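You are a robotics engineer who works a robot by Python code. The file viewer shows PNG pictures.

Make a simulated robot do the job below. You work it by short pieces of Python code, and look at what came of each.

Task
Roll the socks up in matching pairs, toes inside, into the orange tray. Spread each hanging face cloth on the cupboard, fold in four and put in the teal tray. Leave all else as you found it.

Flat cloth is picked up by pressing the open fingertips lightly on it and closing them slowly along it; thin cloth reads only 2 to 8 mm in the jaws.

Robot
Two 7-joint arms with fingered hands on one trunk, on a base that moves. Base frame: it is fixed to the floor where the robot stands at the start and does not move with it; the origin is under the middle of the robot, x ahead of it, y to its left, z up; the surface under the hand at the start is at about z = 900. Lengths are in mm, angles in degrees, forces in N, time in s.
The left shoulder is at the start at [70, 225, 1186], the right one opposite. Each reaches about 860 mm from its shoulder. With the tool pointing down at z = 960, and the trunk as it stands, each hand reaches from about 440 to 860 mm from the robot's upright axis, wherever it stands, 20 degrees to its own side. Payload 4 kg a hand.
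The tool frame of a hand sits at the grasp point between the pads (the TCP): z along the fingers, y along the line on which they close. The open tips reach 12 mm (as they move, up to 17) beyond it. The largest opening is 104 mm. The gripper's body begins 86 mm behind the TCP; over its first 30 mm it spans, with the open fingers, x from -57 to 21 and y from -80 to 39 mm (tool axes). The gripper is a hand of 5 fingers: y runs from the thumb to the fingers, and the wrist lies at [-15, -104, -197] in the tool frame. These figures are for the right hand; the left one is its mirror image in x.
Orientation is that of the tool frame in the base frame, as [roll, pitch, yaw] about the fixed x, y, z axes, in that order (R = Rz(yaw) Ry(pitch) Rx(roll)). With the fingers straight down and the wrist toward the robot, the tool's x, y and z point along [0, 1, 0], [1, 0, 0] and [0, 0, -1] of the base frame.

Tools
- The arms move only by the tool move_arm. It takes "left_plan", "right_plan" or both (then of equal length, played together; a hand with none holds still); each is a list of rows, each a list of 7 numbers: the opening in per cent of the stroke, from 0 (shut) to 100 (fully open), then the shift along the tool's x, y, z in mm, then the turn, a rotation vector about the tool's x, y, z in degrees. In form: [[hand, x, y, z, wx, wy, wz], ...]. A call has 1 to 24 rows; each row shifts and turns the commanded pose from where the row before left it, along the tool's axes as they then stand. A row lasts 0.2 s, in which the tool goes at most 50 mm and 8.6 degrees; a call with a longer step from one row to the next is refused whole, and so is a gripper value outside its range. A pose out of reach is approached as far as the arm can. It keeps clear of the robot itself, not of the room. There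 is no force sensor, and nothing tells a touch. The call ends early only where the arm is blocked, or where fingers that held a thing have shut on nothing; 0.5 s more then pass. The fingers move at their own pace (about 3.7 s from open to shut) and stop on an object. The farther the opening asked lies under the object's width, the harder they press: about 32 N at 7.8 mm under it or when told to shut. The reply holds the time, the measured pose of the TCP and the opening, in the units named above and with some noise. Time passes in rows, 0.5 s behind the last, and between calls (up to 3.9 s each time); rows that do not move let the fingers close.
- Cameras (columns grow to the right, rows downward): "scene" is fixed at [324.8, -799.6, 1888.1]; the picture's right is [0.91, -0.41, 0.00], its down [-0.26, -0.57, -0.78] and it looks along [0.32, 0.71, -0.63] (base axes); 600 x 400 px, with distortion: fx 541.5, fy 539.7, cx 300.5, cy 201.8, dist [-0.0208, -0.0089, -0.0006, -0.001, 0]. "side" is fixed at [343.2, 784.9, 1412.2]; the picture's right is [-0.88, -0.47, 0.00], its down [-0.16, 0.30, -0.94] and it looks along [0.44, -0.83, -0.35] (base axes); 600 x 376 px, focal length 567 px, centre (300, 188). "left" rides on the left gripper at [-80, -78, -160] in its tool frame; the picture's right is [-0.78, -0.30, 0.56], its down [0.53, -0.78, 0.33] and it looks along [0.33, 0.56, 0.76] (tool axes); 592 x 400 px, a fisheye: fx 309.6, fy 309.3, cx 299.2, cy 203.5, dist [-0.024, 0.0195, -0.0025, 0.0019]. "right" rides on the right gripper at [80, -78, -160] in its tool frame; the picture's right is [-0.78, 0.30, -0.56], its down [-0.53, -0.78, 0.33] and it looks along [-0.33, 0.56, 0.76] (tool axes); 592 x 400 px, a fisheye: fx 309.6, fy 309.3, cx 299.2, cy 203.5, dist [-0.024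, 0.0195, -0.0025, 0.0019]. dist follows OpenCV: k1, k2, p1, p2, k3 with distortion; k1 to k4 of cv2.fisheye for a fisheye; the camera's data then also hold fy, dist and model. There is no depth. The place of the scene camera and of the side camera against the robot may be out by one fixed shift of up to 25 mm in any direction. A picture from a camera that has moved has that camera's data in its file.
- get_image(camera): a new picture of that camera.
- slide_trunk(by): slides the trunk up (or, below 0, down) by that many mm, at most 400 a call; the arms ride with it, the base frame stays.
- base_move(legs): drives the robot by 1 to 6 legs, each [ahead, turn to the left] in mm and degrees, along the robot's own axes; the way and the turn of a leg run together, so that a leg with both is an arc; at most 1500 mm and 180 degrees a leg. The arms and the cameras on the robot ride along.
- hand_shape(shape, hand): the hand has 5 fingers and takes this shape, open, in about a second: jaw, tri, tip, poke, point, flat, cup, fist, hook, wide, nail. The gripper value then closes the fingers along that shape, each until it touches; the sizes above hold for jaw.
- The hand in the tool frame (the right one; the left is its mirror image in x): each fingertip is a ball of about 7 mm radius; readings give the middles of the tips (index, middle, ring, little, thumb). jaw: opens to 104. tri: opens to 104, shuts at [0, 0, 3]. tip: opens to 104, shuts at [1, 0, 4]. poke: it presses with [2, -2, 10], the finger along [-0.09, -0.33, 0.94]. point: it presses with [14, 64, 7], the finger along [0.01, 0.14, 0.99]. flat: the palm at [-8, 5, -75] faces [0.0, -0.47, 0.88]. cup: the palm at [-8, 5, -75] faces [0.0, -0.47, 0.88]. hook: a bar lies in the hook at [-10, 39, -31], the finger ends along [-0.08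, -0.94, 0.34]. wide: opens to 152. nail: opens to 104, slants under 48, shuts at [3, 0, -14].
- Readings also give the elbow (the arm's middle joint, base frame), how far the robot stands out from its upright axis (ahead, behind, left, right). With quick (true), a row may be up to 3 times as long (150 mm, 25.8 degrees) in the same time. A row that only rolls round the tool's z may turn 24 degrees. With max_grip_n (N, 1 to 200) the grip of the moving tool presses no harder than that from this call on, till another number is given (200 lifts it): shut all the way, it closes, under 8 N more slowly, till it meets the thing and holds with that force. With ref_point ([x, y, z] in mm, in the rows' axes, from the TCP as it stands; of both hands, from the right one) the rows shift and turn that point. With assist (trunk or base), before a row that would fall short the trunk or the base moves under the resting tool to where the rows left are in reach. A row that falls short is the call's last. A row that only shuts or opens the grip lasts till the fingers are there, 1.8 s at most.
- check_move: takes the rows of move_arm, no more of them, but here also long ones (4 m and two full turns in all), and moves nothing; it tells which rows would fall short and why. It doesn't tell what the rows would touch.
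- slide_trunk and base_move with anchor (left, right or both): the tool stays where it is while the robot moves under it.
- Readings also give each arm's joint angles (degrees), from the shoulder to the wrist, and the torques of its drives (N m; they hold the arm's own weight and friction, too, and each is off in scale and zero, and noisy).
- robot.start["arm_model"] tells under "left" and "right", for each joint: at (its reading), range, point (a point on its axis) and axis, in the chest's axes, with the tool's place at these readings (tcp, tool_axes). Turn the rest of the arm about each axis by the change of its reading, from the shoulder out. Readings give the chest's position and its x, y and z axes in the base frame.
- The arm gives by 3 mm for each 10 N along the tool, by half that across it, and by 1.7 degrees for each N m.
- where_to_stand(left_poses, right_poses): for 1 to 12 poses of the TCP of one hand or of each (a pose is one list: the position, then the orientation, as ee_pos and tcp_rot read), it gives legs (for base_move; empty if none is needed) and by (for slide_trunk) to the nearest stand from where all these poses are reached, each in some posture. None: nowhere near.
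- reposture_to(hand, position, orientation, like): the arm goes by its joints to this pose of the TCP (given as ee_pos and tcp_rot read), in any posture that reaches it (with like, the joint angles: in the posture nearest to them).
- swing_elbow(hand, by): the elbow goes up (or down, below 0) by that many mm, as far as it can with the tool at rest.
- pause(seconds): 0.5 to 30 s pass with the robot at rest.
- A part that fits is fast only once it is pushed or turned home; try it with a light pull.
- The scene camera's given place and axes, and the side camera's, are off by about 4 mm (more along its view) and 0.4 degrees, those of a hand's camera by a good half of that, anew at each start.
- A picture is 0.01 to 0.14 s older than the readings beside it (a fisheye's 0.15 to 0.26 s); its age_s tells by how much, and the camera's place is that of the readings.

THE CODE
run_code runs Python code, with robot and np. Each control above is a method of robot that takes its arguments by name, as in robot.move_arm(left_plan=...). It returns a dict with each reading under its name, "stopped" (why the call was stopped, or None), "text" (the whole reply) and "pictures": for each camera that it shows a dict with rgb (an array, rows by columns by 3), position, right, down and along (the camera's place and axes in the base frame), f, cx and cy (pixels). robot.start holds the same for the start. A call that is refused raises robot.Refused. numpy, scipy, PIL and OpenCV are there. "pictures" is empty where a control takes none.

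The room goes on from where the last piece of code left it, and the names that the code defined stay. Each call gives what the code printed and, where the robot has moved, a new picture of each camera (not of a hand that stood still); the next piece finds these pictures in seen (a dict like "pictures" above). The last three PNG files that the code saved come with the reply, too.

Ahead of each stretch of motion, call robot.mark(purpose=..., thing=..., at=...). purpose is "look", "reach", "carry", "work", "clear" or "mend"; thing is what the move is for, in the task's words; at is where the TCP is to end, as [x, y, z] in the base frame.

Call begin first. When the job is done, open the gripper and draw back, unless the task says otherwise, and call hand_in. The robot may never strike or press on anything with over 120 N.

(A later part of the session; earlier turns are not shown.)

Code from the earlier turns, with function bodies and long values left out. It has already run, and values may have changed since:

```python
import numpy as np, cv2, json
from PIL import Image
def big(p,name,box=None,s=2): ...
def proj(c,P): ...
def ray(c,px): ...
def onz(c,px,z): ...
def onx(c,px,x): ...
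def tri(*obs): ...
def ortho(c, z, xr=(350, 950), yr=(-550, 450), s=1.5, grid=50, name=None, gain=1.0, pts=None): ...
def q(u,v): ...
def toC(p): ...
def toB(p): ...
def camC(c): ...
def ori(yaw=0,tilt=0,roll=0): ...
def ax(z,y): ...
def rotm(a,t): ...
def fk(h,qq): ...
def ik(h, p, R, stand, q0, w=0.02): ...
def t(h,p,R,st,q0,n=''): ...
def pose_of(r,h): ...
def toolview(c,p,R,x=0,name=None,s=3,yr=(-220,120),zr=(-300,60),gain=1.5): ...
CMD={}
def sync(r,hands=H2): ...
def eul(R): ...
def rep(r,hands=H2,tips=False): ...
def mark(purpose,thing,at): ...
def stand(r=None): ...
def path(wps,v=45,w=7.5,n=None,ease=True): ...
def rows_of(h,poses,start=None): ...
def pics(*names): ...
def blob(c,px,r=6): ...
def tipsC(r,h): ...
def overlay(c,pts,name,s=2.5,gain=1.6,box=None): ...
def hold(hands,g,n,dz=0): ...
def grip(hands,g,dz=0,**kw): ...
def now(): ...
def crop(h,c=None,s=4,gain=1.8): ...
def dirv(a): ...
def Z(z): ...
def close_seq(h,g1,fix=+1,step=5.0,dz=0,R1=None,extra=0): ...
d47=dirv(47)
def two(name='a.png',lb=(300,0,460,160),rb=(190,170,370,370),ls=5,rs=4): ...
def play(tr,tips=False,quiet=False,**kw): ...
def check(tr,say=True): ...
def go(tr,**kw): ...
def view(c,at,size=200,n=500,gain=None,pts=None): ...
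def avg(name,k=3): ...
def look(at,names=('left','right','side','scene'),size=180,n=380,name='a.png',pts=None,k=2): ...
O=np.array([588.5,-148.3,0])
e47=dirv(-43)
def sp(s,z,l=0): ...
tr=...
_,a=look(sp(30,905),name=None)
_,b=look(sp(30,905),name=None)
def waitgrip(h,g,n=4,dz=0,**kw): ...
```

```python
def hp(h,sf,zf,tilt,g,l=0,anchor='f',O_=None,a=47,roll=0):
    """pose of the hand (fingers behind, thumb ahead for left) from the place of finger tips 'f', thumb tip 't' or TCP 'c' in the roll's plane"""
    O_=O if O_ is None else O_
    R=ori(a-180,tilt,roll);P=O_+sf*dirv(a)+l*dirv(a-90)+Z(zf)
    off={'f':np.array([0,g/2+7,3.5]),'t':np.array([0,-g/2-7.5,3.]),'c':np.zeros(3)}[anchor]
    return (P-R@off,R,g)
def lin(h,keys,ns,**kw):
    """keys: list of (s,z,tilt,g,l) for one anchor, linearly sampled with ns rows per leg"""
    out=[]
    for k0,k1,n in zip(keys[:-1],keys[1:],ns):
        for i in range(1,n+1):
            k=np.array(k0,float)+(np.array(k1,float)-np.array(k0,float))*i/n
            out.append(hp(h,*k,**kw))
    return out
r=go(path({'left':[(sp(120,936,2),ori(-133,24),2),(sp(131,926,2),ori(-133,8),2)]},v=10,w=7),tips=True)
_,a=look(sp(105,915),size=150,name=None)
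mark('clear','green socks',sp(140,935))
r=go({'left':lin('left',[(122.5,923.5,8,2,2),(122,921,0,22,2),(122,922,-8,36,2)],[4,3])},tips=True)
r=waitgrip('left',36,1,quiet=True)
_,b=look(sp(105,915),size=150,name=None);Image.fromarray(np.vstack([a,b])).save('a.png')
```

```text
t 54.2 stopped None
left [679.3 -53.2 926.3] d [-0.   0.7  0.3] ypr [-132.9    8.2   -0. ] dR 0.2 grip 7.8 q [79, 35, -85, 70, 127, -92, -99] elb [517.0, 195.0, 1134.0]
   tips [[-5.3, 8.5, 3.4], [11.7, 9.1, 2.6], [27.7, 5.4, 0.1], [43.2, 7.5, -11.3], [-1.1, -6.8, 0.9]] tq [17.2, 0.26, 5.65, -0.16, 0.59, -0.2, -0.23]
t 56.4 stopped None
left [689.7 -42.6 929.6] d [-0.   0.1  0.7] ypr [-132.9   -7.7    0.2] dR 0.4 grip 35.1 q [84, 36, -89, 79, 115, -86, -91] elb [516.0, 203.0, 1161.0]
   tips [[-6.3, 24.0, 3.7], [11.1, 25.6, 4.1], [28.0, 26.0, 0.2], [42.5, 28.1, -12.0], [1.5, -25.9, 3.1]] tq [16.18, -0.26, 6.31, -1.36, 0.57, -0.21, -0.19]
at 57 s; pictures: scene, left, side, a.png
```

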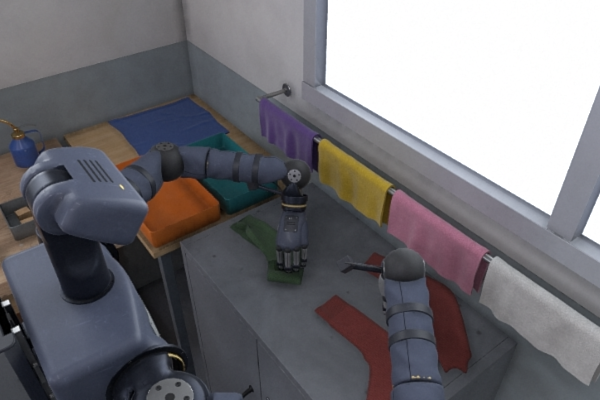

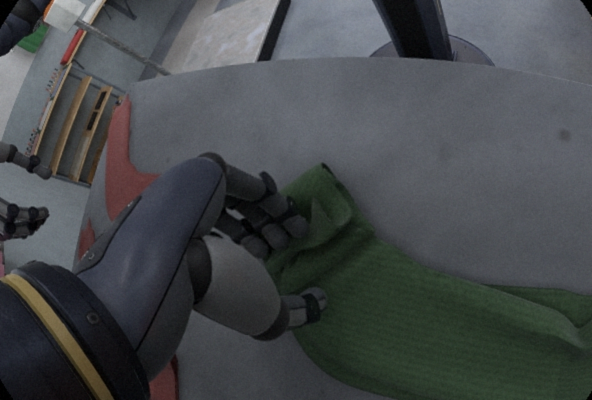

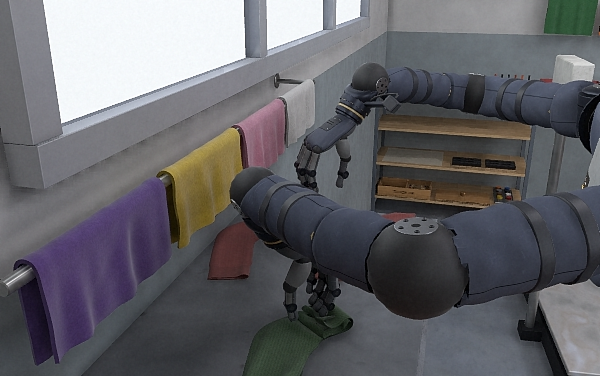

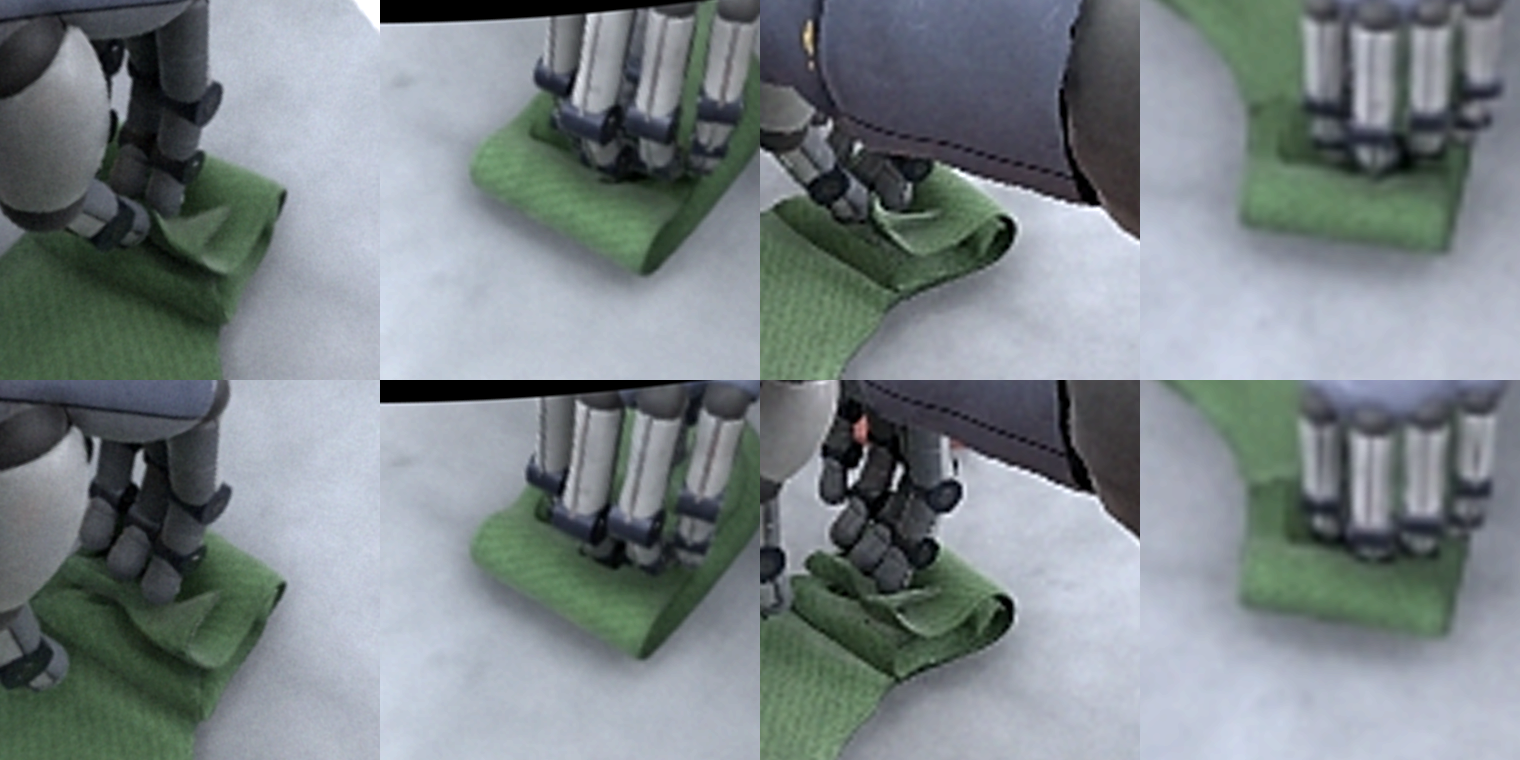

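```python
mark('reach','green socks',sp(85,920))
r=go({'left':lin('left',[(122,922,-8,36,2),(121,930,-8,40,2),(114,936,-8,44,2)],[2,2])},tips=True)
cs,_=look(sp(105,915),size=150)
```

```text
t 58.0 stopped None
left [687.2 -45.2 944.1] d [0.3 0.5 0.6] ypr [-132.9   -7.7    0.2] dR 0.4 grip 43.3 q [85, 36, -89, 80, 116, -87, -90] elb [515.0, 204.0, 1166.0]
   tips [[-5.6, 29.1, 4.4], [10.5, 29.5, 3.2], [27.2, 29.3, 0.0], [43.5, 31.8, -11.9], [-0.4, -30.4, 2.7]] tq [16.37, 0.09, 6.7, -0.44, 0.63, -0.12, -0.17]
at 58 s; pictures: scene, left, side, a.png
```

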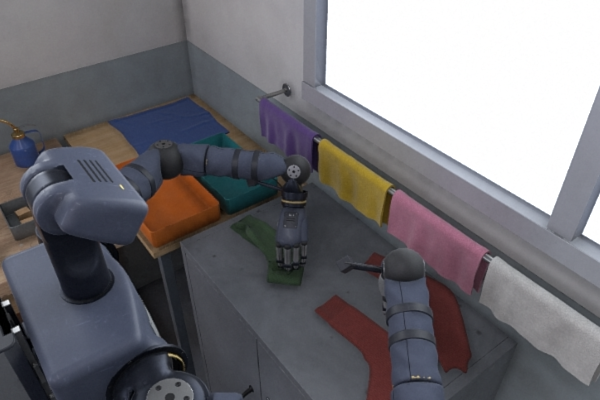

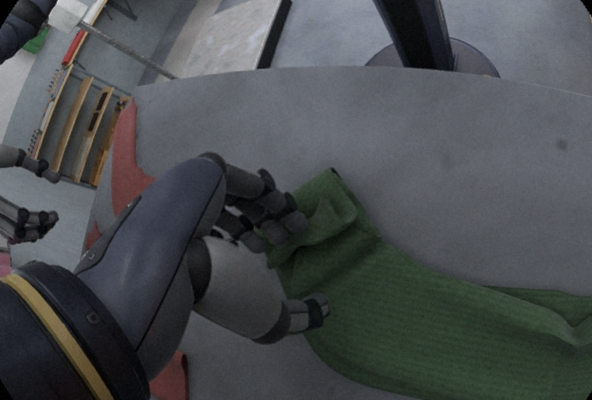

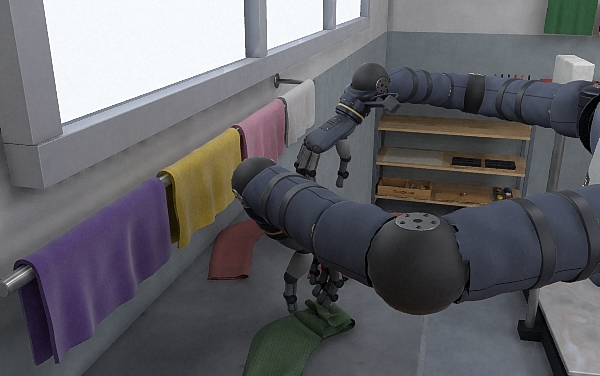

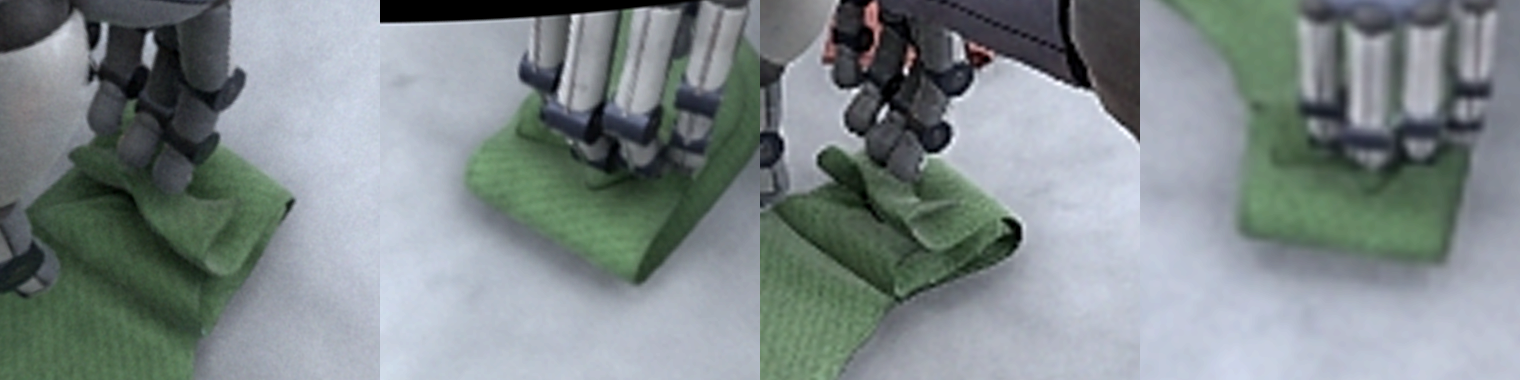

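```python
VW={}
def look(at,names=('left','right','side','scene'),size=180,n=380,name='a.png',pts=None,k=2):
    cs={m:avg(m,k) for m in names};row=np.hstack([view(cs[m],at,size,n,pts=pts) for m in names])
    VW.update(cs=cs,at=np.array(at,float),size=size,n=n,names=names)
    if name: Image.fromarray(row).save(name)
    return cs,row
def vpx(X,Y):
    n=VW['n'];c=VW['cs'][VW['names'][int(X//n)]];at=VW['at'];f=at-c['position'];f/=np.linalg.norm(f)
    rr=np.cross(f,[0,0,1.]);rr/=np.linalg.norm(rr);dn=np.cross(f,rr)
    return c,proj(c,at+VW['size']*(((X%n)/n-.5)*rr+((Y%n)/n-.5)*dn))[0]
def sl(p,O_=None,a=47):
    O_=O if O_ is None else O_;p=np.array(p)-O_;return np.round([p@dirv(a),p@dirv(a-90),p[2]],1)
def vt(*px):
    p,e=tri(*[vpx(*a) for a in px]);return p,sl(p),e
def vz(px,z):
    p=onz(*vpx(*px),z);return p.round(1),sl(p)
VW.update(cs=cs,at=sp(105,915),size=150,n=380,names=('left','right','side','scene'))
print('flap corner',vt((215,273),(935,248)));print('fold L',vt((294,196),(1021,228),(467,180),(1240,225)));print('fold R',vt((638,283),(1445,262)));print('front L',vt((203,330),(897,300)))
r=go({'left':lin('left',[(114,936,-8,44,2),(108,945,-10,46,2)],[2])})
cs,_=look(sp(105,915),size=150)
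```

```text
flap corner (array([655.5, -35.4, 912.5]), array([128.3, -28. , 912.5]), [3.0, 3.0])
fold L (array([622.8, -62.7, 912.5]), array([ 86. , -33.3, 912.5]), [5.7, 8.1, 4.3, 2.8])
fold R (array([ 677.5, -124.9,  914.9]), array([ 77.8,  49.1, 914.9]), [2.6, 2.6])
front L (array([663.5, -17.5, 899.9]), array([146.8, -34.4, 899.9]), [5.8, 5.8])
t 58.8 stopped None
left [684.2 -48.8 954.1] d [0.8 0.7 0.4] ypr [-1.33e+02 -1.00e+01 -1.00e-01] dR 0.1 grip 45.1 q [87, 36, -89, 83, 114, -87, -87] elb [516.0, 204.0, 1173.0]
at 59 s; pictures: scene, left, side, a.png
```

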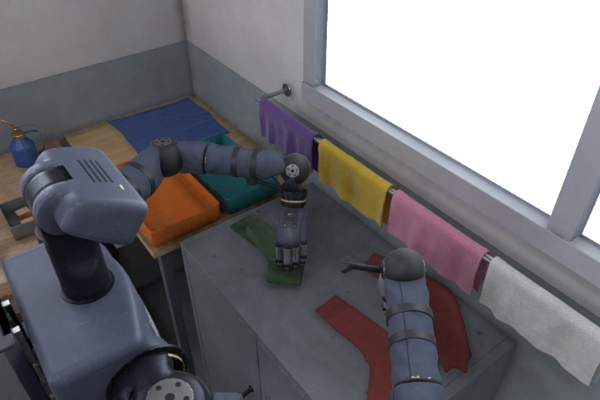

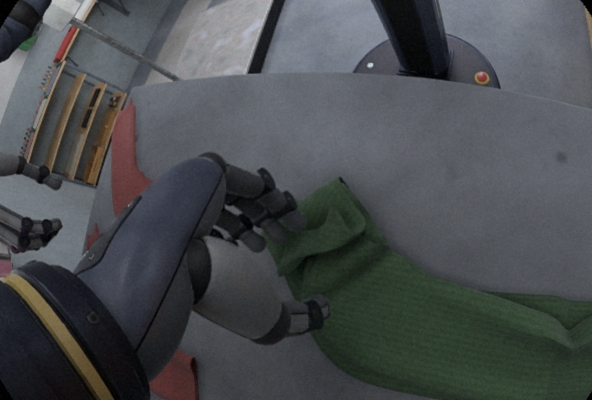

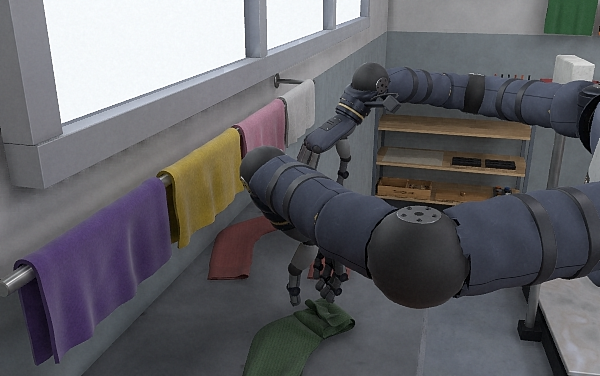

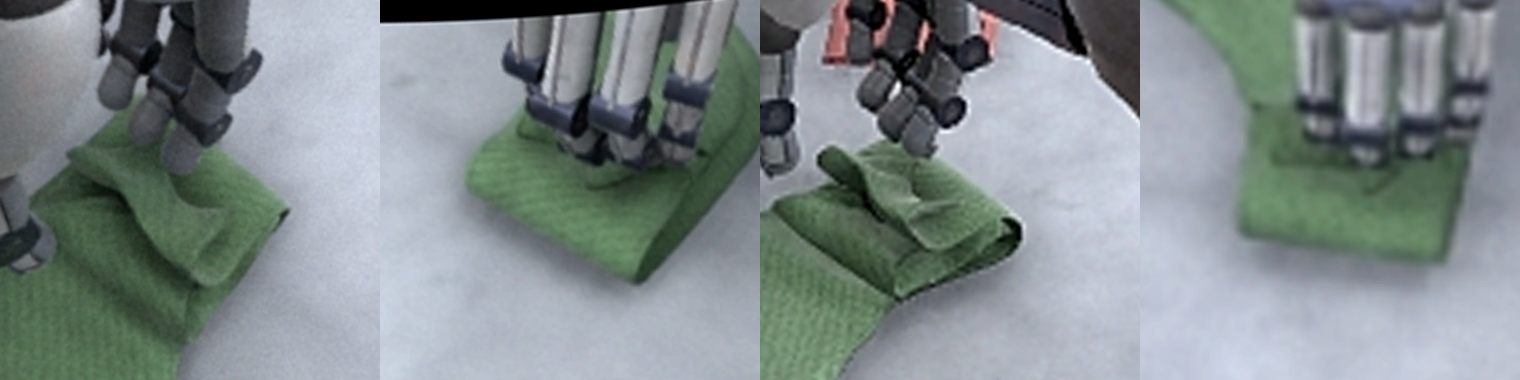

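```python
aa=43;O2=sp(80,0,5)   # rear edge of the bundle
def H(*k,**kw): return hp('left',*k,O_=O2,a=aa,**kw)
tr=path({'left':[H(-2,943,-18,42),H(-15,926,-23,42),H(-13,908.8,-24,42)]},v=12,w=6)
mark('reach','green socks',tr['left'][-1][0])
r=go(tr,tips=True)
_,a=look(sp(95,915),size=150,name=None)
mark('work','green socks',(716,1,926))
r=go({'left':lin('left',[(-13,908.8,-24,42,0),(18,908.8,-24,10,0)],[7],O_=O2,a=aa)},tips=True)
r=waitgrip('left',3,4,tips=True)
_,b=look(sp(95,915),size=150,name=None);Image.fromarray(np.vstack([a,b])).save('a.png')
```

```text
t 60.5 stopped None
left [655.3 -85.  923.9] d [0.5 0.6 0.5] ypr [-137.   -24.    -0.2] dR 0.2 grip 42.5 q [89, 32, -95, 96, 101, -80, -74] elb [528.0, 184.0, 1179.0]
   tips [[-5.7, 27.8, 3.3], [11.7, 29.4, 3.8], [28.4, 28.6, 0.1], [42.9, 31.0, -13.0], [0.5, -29.0, 3.1]] tq [15.26, -0.94, 6.66, -1.3, 0.28, 0.02, -0.17]
t 62.5 stopped None
left [667.4 -73.5 917.7] d [0.6 1.  0.8] ypr [-137.   -23.9   -0.2] dR 0.2 grip 15.2 q [88, 33, -95, 94, 101, -81, -77] elb [526.0, 188.0, 1175.0]
   tips [[-5.9, 11.5, 3.6], [10.6, 14.1, 3.1], [28.6, 10.1, -0.3], [43.0, 12.5, -11.9], [-0.1, -11.1, 1.9]] tq [15.66, -0.39, 6.97, -0.71, 0.22, -0.12, -0.22]
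t 63.5 stopped None
left [667.3 -73.3 918.1] d [0.5 1.1 1.2] ypr [-137.   -23.9   -0.2] dR 0.2 grip 9.6 q [88, 33, -95, 94, 101, -81, -77] elb [526.0, 188.0, 1175.0]
   tips [[-6.1, 10.7, 4.2], [11.7, 11.8, 3.7], [28.0, 7.4, 1.8], [41.6, 8.8, -11.5], [-0.1, -11.1, 1.9]] tq [15.93, -1.17, 6.06, -1.09, 0.13, 0.03, -0.24]
at 64 s; pictures: scene, left, side, a.png
```

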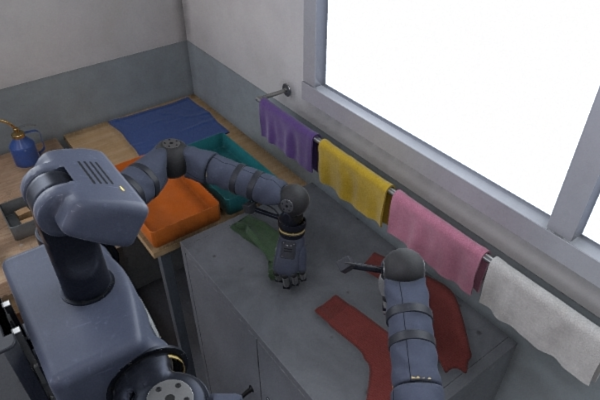

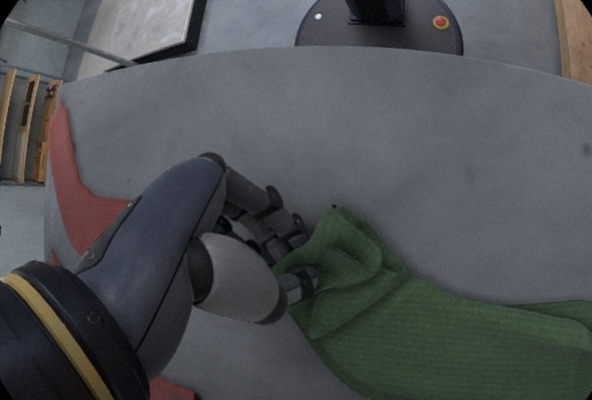

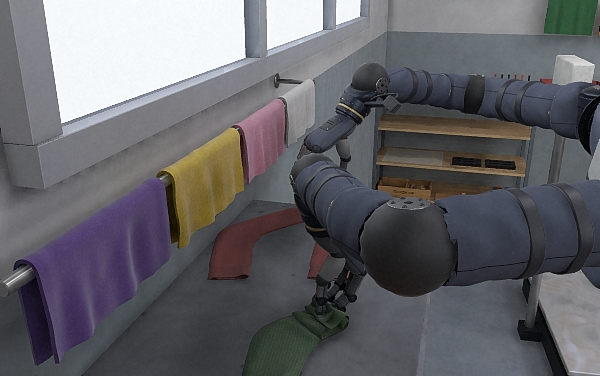

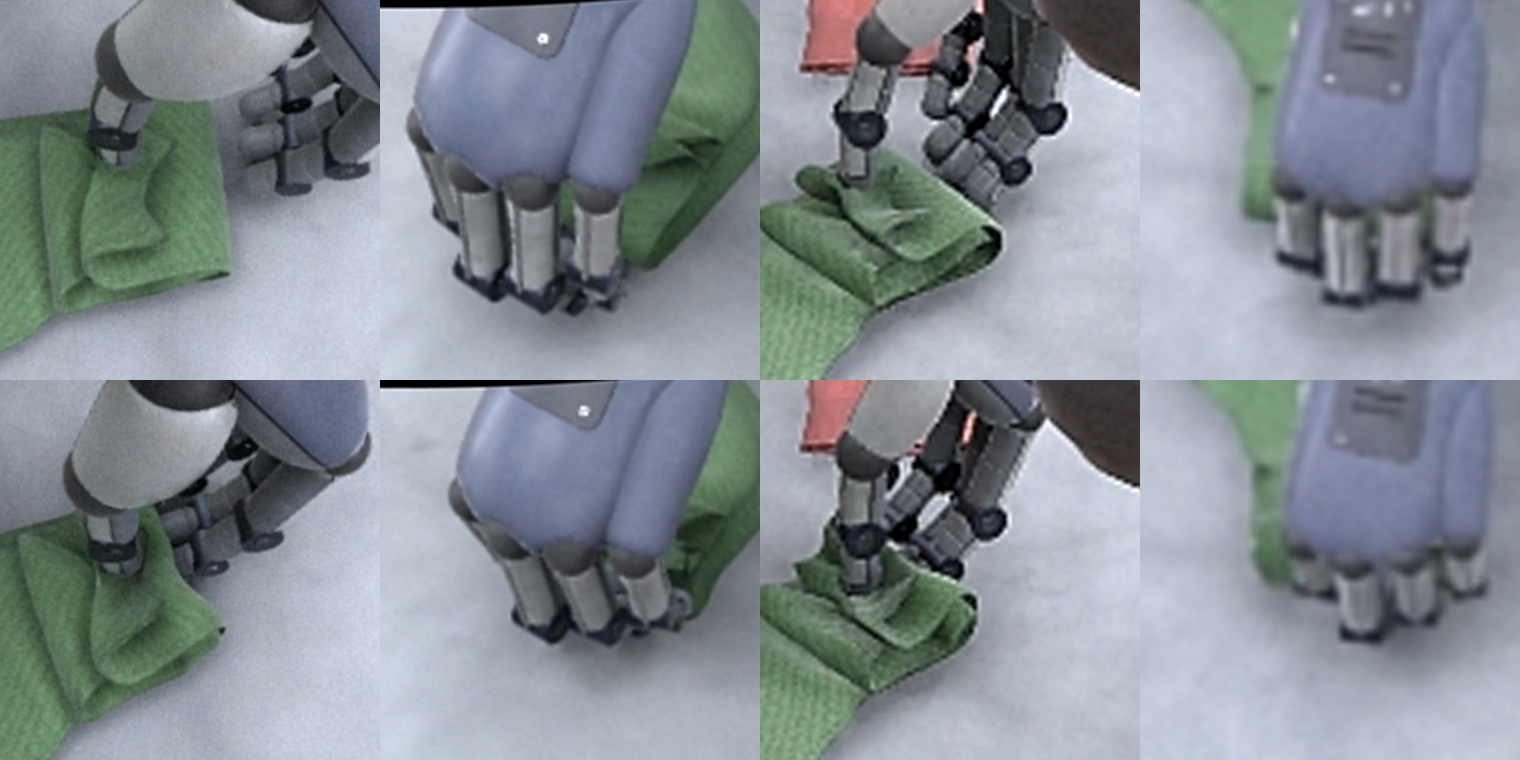

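```python
def flip(h,p1,a1,t1,top,g,N=10):
    p0,Rs,_=CMD[h];e=eul(Rs);a0=e[0]+180;t0=e[1];out=[];p1=np.array(p1,float)
    for i in range(1,N+1):
        x=i/N;x=x*x*(3-2*x)*.5+x*.5
        k=(1-np.cos(np.pi*x))/2
        p=p0+(p1-p0)*k;p[2]+=np.sin(np.pi*x)*(top-(p0[2]+p1[2])/2)
        out.append((p,ori(a0+(a1-a0)*k-180,t0+(t1-t0)*x),g))
    return out
fl=flip('left',(714,-4,927),70,32,948,3,N=12)
r=go({'left':fl},tips=True)
cs,_=look((705,-10,915),size=170)
```

```text
t 66.5 stopped None
left [714.9  -2.8 927.5] d [0.9 1.2 0.5] ypr [-110.1   31.7    0.4] dR 0.4 grip 8.9 q [70, 39, -78, 52, 146, -93, -102] elb [492.0, 218.0, 1099.0]
   tips [[-6.1, 10.7, 4.2], [11.7, 11.8, 3.7], [28.2, 6.2, 0.9], [40.8, 8.4, -12.0], [-0.4, -10.0, 2.5]] tq [16.64, 0.79, 5.37, -0.22, 0.93, -0.36, -0.21]
at 67 s; pictures: scene, left, side, a.png
```

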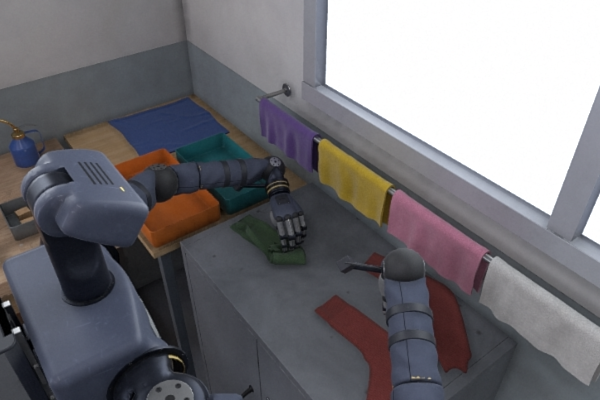

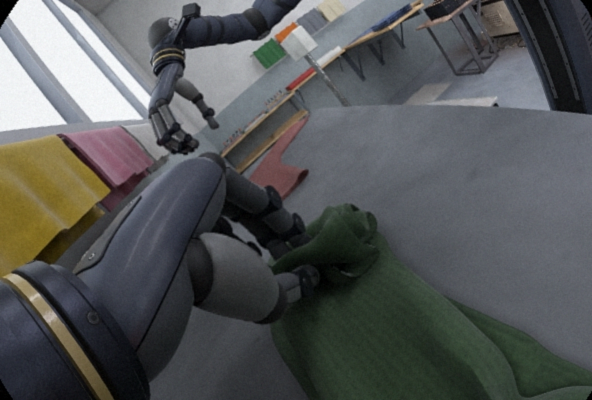

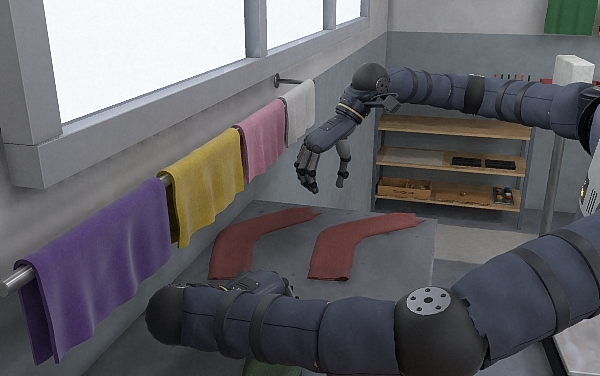

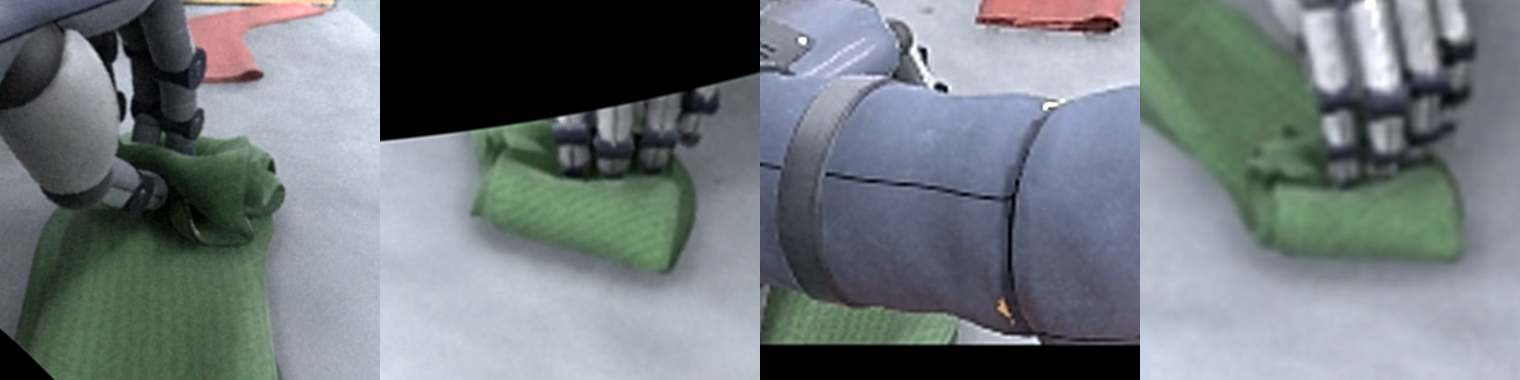

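```python
def release(h,zf,out=40,lift=24,back=10,a=None):
    p,R,g=CMD[h];e=eul(R);a=e[0]+180 if a is None else a
    f=p+R@np.array([0,11,3.5]);Of=np.array([f[0],f[1],0.])
    th=p+R@np.array([0,-10,2.5])
    def tl(zf_,gap,zt): return np.degrees(np.arcsin(np.clip((zf_-zt)/gap,-1,1)))
    k=[(0,f[2],e[1],8,0),(0,(f[2]+zf)/2,tl((f[2]+zf)/2,34,th[2]-1),20,0),(0,zf,tl(zf,out+14,th[2]),out,0),(0,zf+lift*.55,-6,out+4,0),(-back,zf+lift,-14,out+6,0)]
    return lin(h,k,[3,4,2,2],O_=Of,a=a)
mark('clear','green socks',(715,0,955))
r=go({'left':release('left',924)},tips=True)
cs,_=look((705,-10,915),size=170)
ortho(cs['left'],915,xr=(620,800),yr=(-100,220),s=3.5,grid=20,gain=2,name='b.png');
```

```text
t 69.9 stopped None
left [717.3   3.4 959.5] d [0.9 0.8 0.8] ypr [-109.8  -14.1    0.2] dR 0.2 grip 45.9 q [90, 42, -92, 81, 112, -80, -73] elb [497.0, 231.0, 1187.0]
   tips [[-6.7, 29.7, 4.1], [11.3, 28.9, 4.1], [28.4, 29.2, 0.6], [42.6, 33.5, -12.2], [-0.4, -31.0, 3.2]] tq [16.66, -1.66, 6.57, -1.02, 0.43, -0.09, -0.1]
at 70 s; pictures: scene, left, side, a.png, b.png
```

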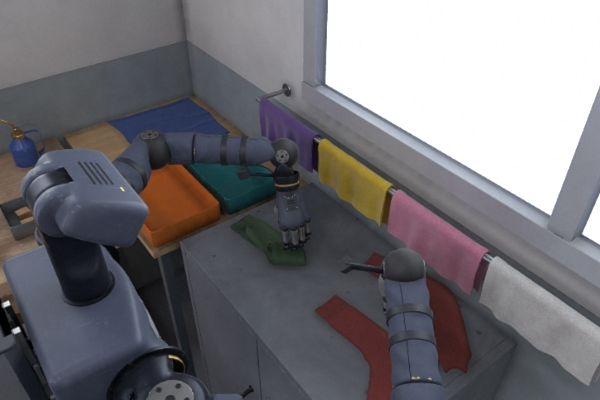

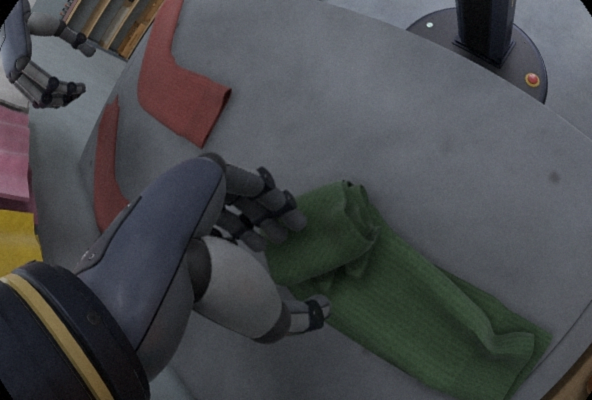

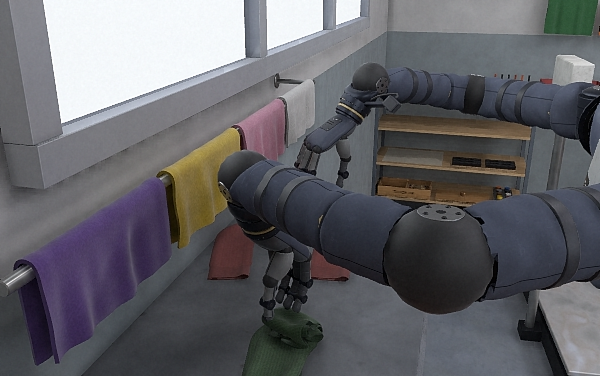

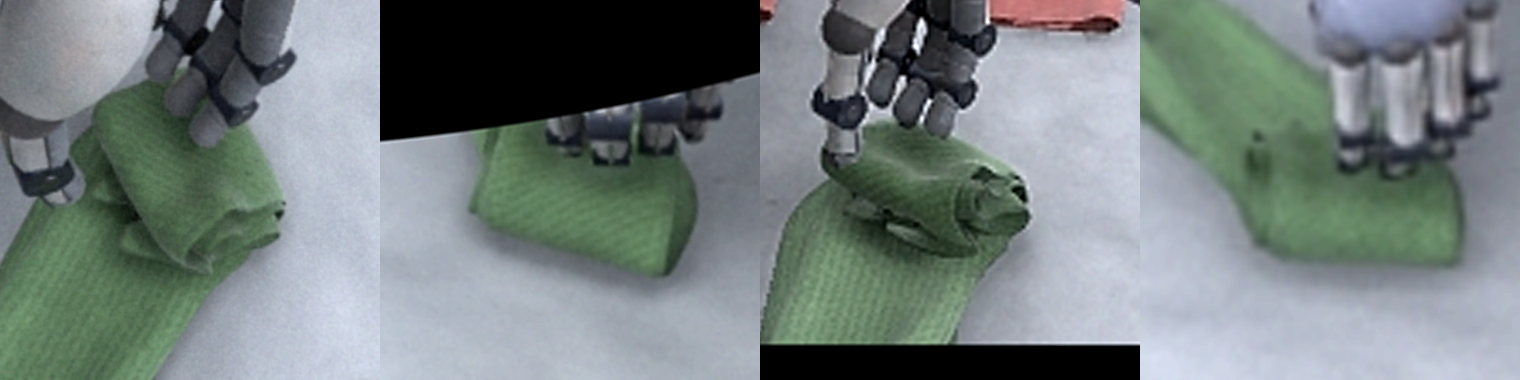

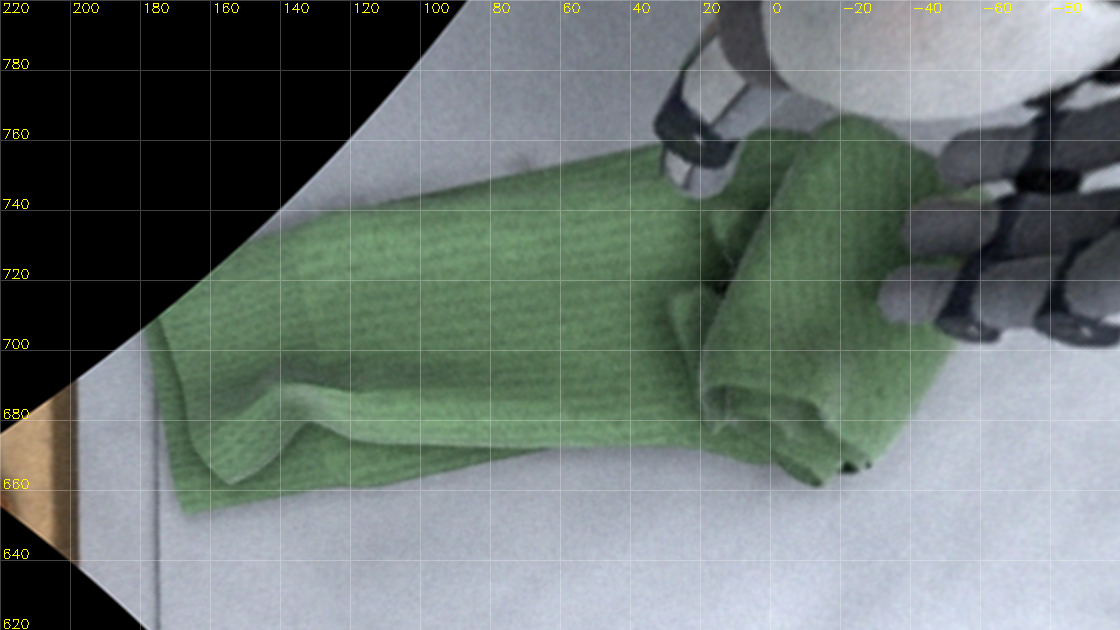

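```python
print(vt((665,275),(1460,262))[::2],vt((278,205),(483,222),(1268,250))[::2])
def scoop(O_,a,g0=44,adv=30,tilt=-24,zf=909,g1=12,pre=True):
    def H(*k): return hp('left',*k,O_=np.array([O_[0],O_[1],0.]),a=a)
    zc=(CMD['left'][0]+CMD['left'][1]@np.array([0,CMD['left'][2]/2+7,3.5]))[2]
    t1=path({'left':[H(-4,max(zc,944),tilt+5,g0),H(-15,928,tilt+1,g0),H(-13,zf,tilt,g0)]},v=13,w=6)
    t2={'left':lin('left',[(-13,zf,tilt,g0,0),(-13+adv,zf,tilt,g1,0)],[int(np.ceil((g0-g1)/4.7))],O_=np.array([O_[0],O_[1],0.]),a=a)}
    return t1,t2
t1,t2=scoop((699,-47),61)
mark('reach','green socks',t1['left'][-1][0])
r=go(t1)
_,a=look((705,-20,915),size=150,name=None)
mark('work','green socks',(716,62,930))
r=go(t2,quiet=True);r=waitgrip('left',4,4,tips=True)
_,b=look((705,-20,915),size=150,name=None);Image.fromarray(np.vstack([a,b])).save('a.png')
```

```text
(array([724. , -84. , 924.1]), [2.2, 2.2]) (array([664.7, -25. , 915.1]), [4.1, 2.2, 3.1])
t 71.8 stopped None
left [705.2 -35.5 924.3] d [0.4 0.9 0.3] ypr [-1.191e+02 -2.400e+01  1.000e-01] dR 0.1 grip 44.4 q [90, 35, -97, 87, 103, -78, -70] elb [519.0, 199.0, 1184.0]
t 75.5 stopped None
left [712.3 -22.8 918.6] d [0.  0.2 1.1] ypr [-1.191e+02 -2.400e+01  1.000e-01] dR 0.1 grip 17.8 q [89, 36, -97, 85, 103, -78, -72] elb [517.0, 203.0, 1181.0]
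   tips [[-6.5, 14.0, 2.4], [11.6, 14.7, 3.2], [27.8, 12.2, 0.4], [43.1, 13.3, -12.1], [0.0, -12.3, 2.2]] tq [15.64, -1.2, 6.2, -1.52, 0.24, -0.09, -0.24]
at 75 s; pictures: scene, left, side, a.png
```

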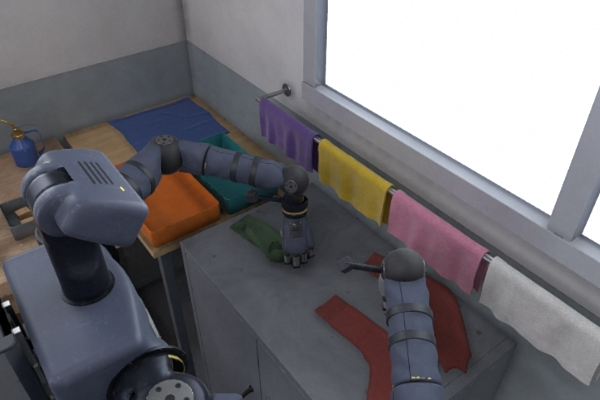

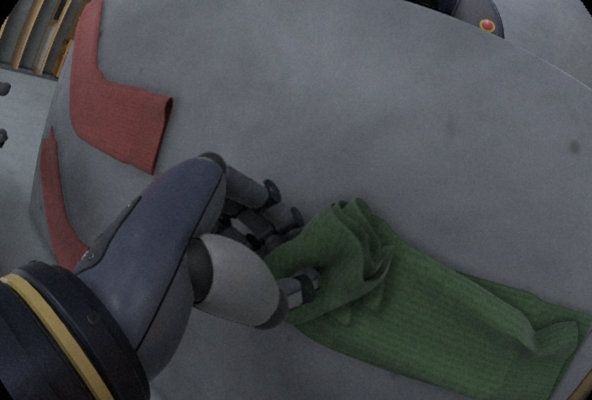

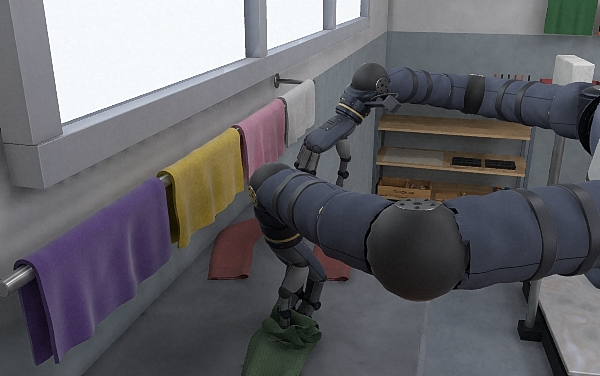

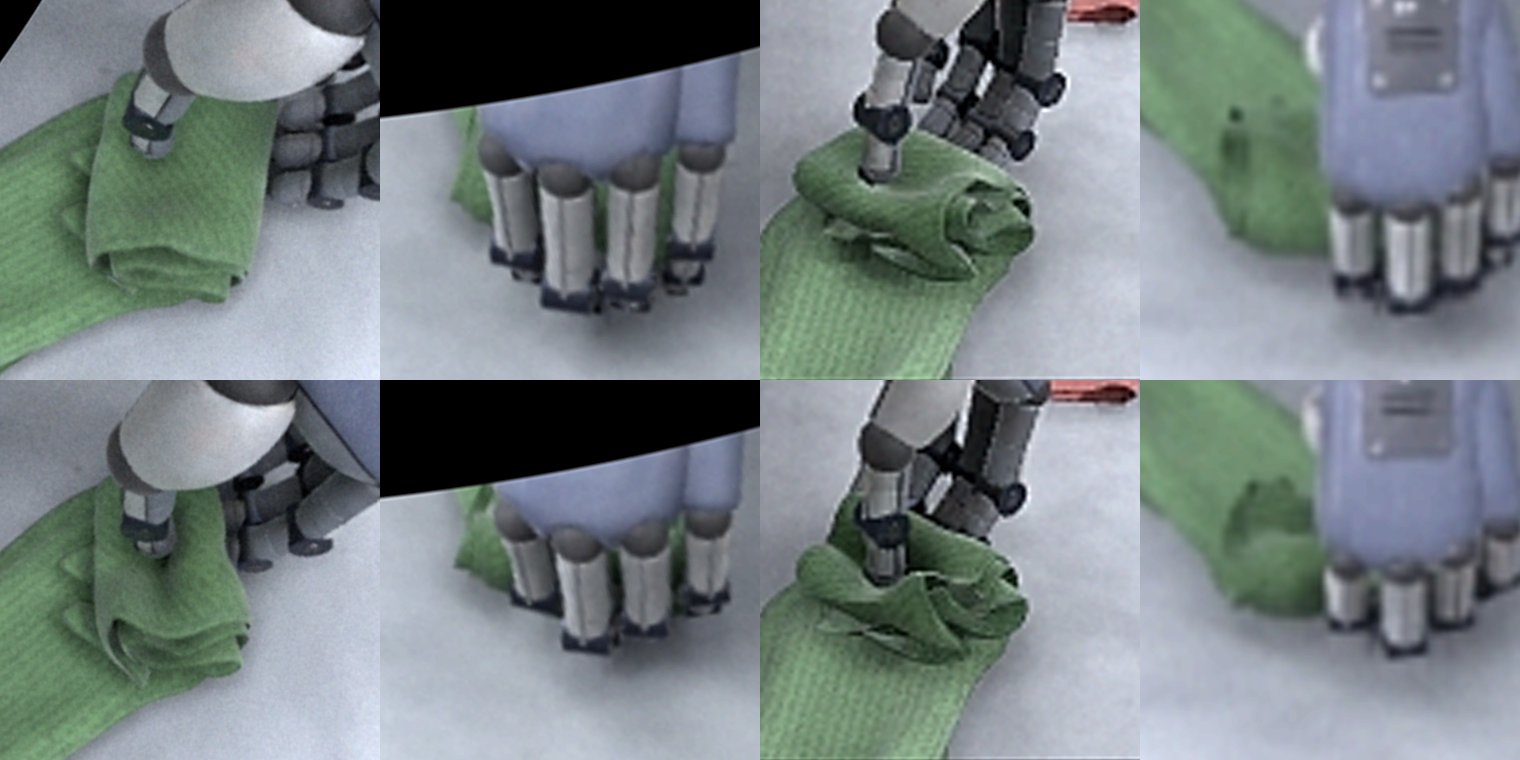

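```python
r=go({'left':flip('left',(715,64,928),94,33,950,4,N=12)},tips=True)
_,a=look((712,55,915),size=170,name=None,names=('left','side','scene'))
mark('clear','green socks',(715,70,962))
r=go({'left':release('left',926)})
cs,b=look((712,55,915),size=170,name=None,names=('left','side','scene'));Image.fromarray(np.vstack([a,b])).save('a.png')
ortho(cs['left'],918,xr=(620,800),yr=(-40,220),s=3.5,grid=20,gain=2,name='b.png');
```

```text
t 78.3 stopped None
left [715.3  64.7 929. ] d [0.3 0.7 1. ] ypr [-86.   33.1   0.1] dR 0.2 grip 12.6 q [61, 57, -70, 68, 149, -74, -95] elb [413.0, 292.0, 1096.0]
   tips [[-5.9, 14.1, 3.8], [11.1, 13.3, 4.2], [27.9, 8.3, -0.4], [42.2, 9.7, -11.8], [0.1, -10.1, 2.1]] tq [13.82, 3.78, 5.07, 0.54, 0.72, -0.24, -0.19]
t 82.2 stopped None
left [715.4  72.1 961.2] d [0.9 1.  0.5] ypr [-85.9 -14.1  -0.1] dR 0.2 grip 46.2 q [86, 53, -85, 85, 106, -78, -55] elb [454.0, 276.0, 1173.0]
at 82 s; pictures: scene, left, side, a.png, b.png
```

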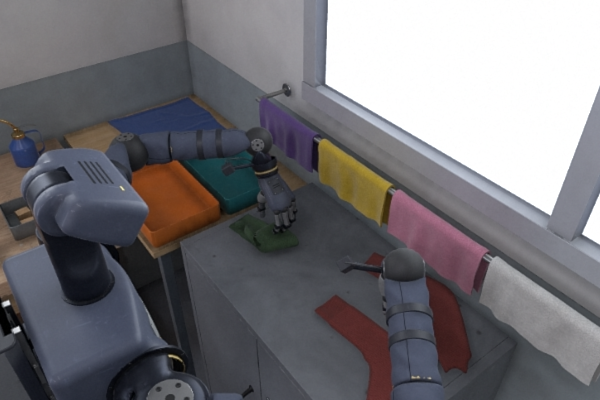

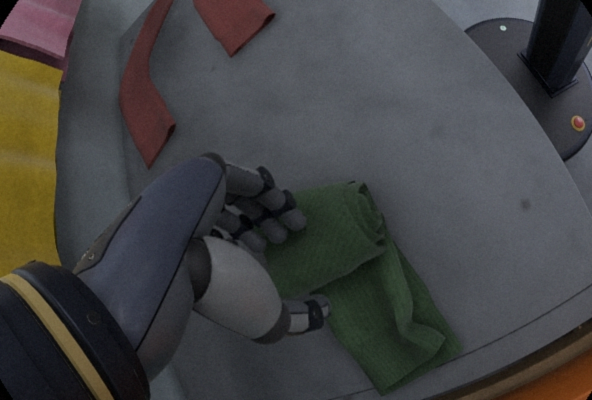

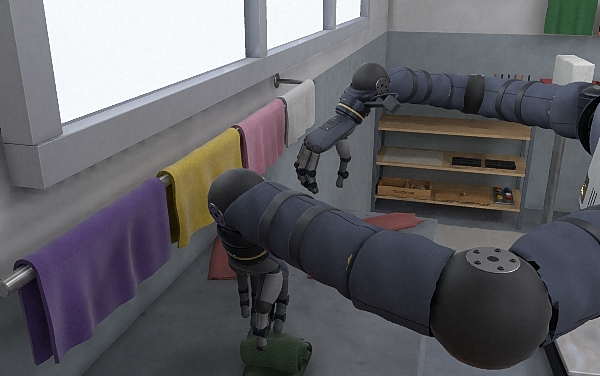

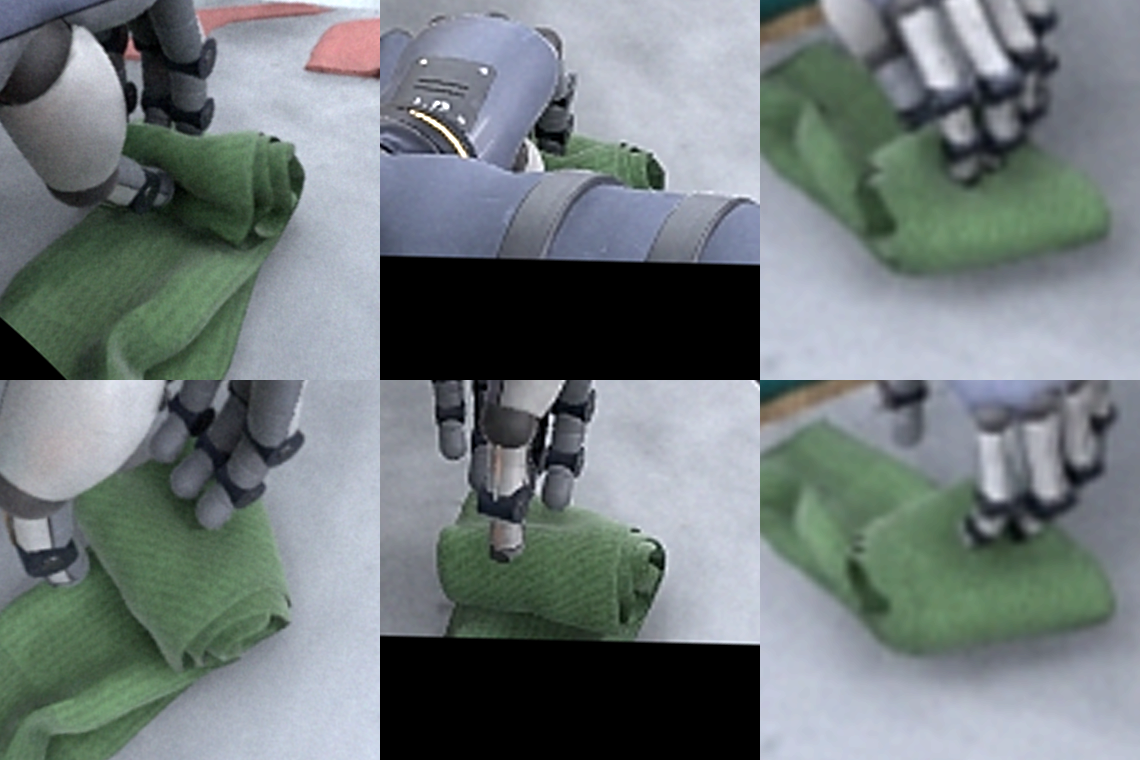

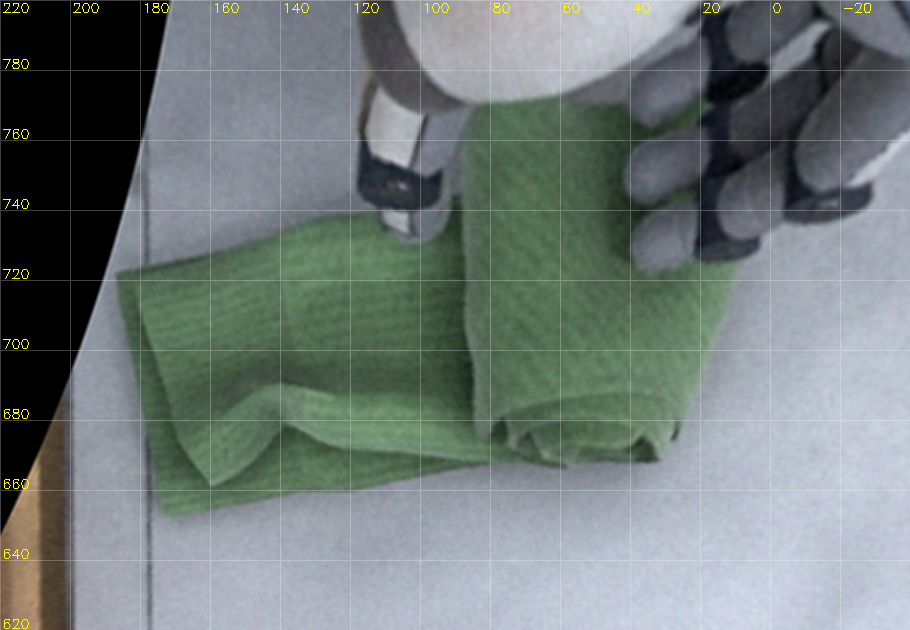

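```python
t1,t2=scoop((716,10),82,g0=56,adv=42,tilt=-22,g1=14)
mark('reach','green socks',t1['left'][-1][0])
r=go(t1)
_,a=look((715,45,915),size=170,name=None,names=('left','side','scene'))
mark('work','green socks',(700,138,932))
r=go(t2,quiet=True);r=waitgrip('left',6,4,tips=True)
_,b=look((715,45,915),size=170,name=None,names=('left','side','scene'));Image.fromarray(np.vstack([a,b])).save('a.png')
```

```text
t 84.0 stopped None
left [718.9  28.3 925.8] d [0.4 0.3 0.4] ypr [-98.1 -21.8  -0.2] dR 0.3 grip 55.9 q [86, 44, -90, 84, 100, -79, -59] elb [491.0, 237.0, 1167.0]
t 87.4 stopped None
left [722.1  49.8 919.8] d [ 0.5 -0.4  2.3] ypr [-98.1 -21.9  -0.1] dR 0.2 grip 22.9 q [85, 45, -90, 82, 100, -79, -62] elb [484.0, 245.0, 1163.0]
   tips [[-5.7, 16.2, 3.2], [11.6, 18.2, 3.1], [27.5, 13.5, 0.1], [43.4, 17.2, -12.0], [-0.6, -15.3, 1.6]] tq [14.16, 0.15, 5.35, -0.72, 0.1, -0.02, -0.24]
at 88 s; pictures: scene, left, side, a.png
```

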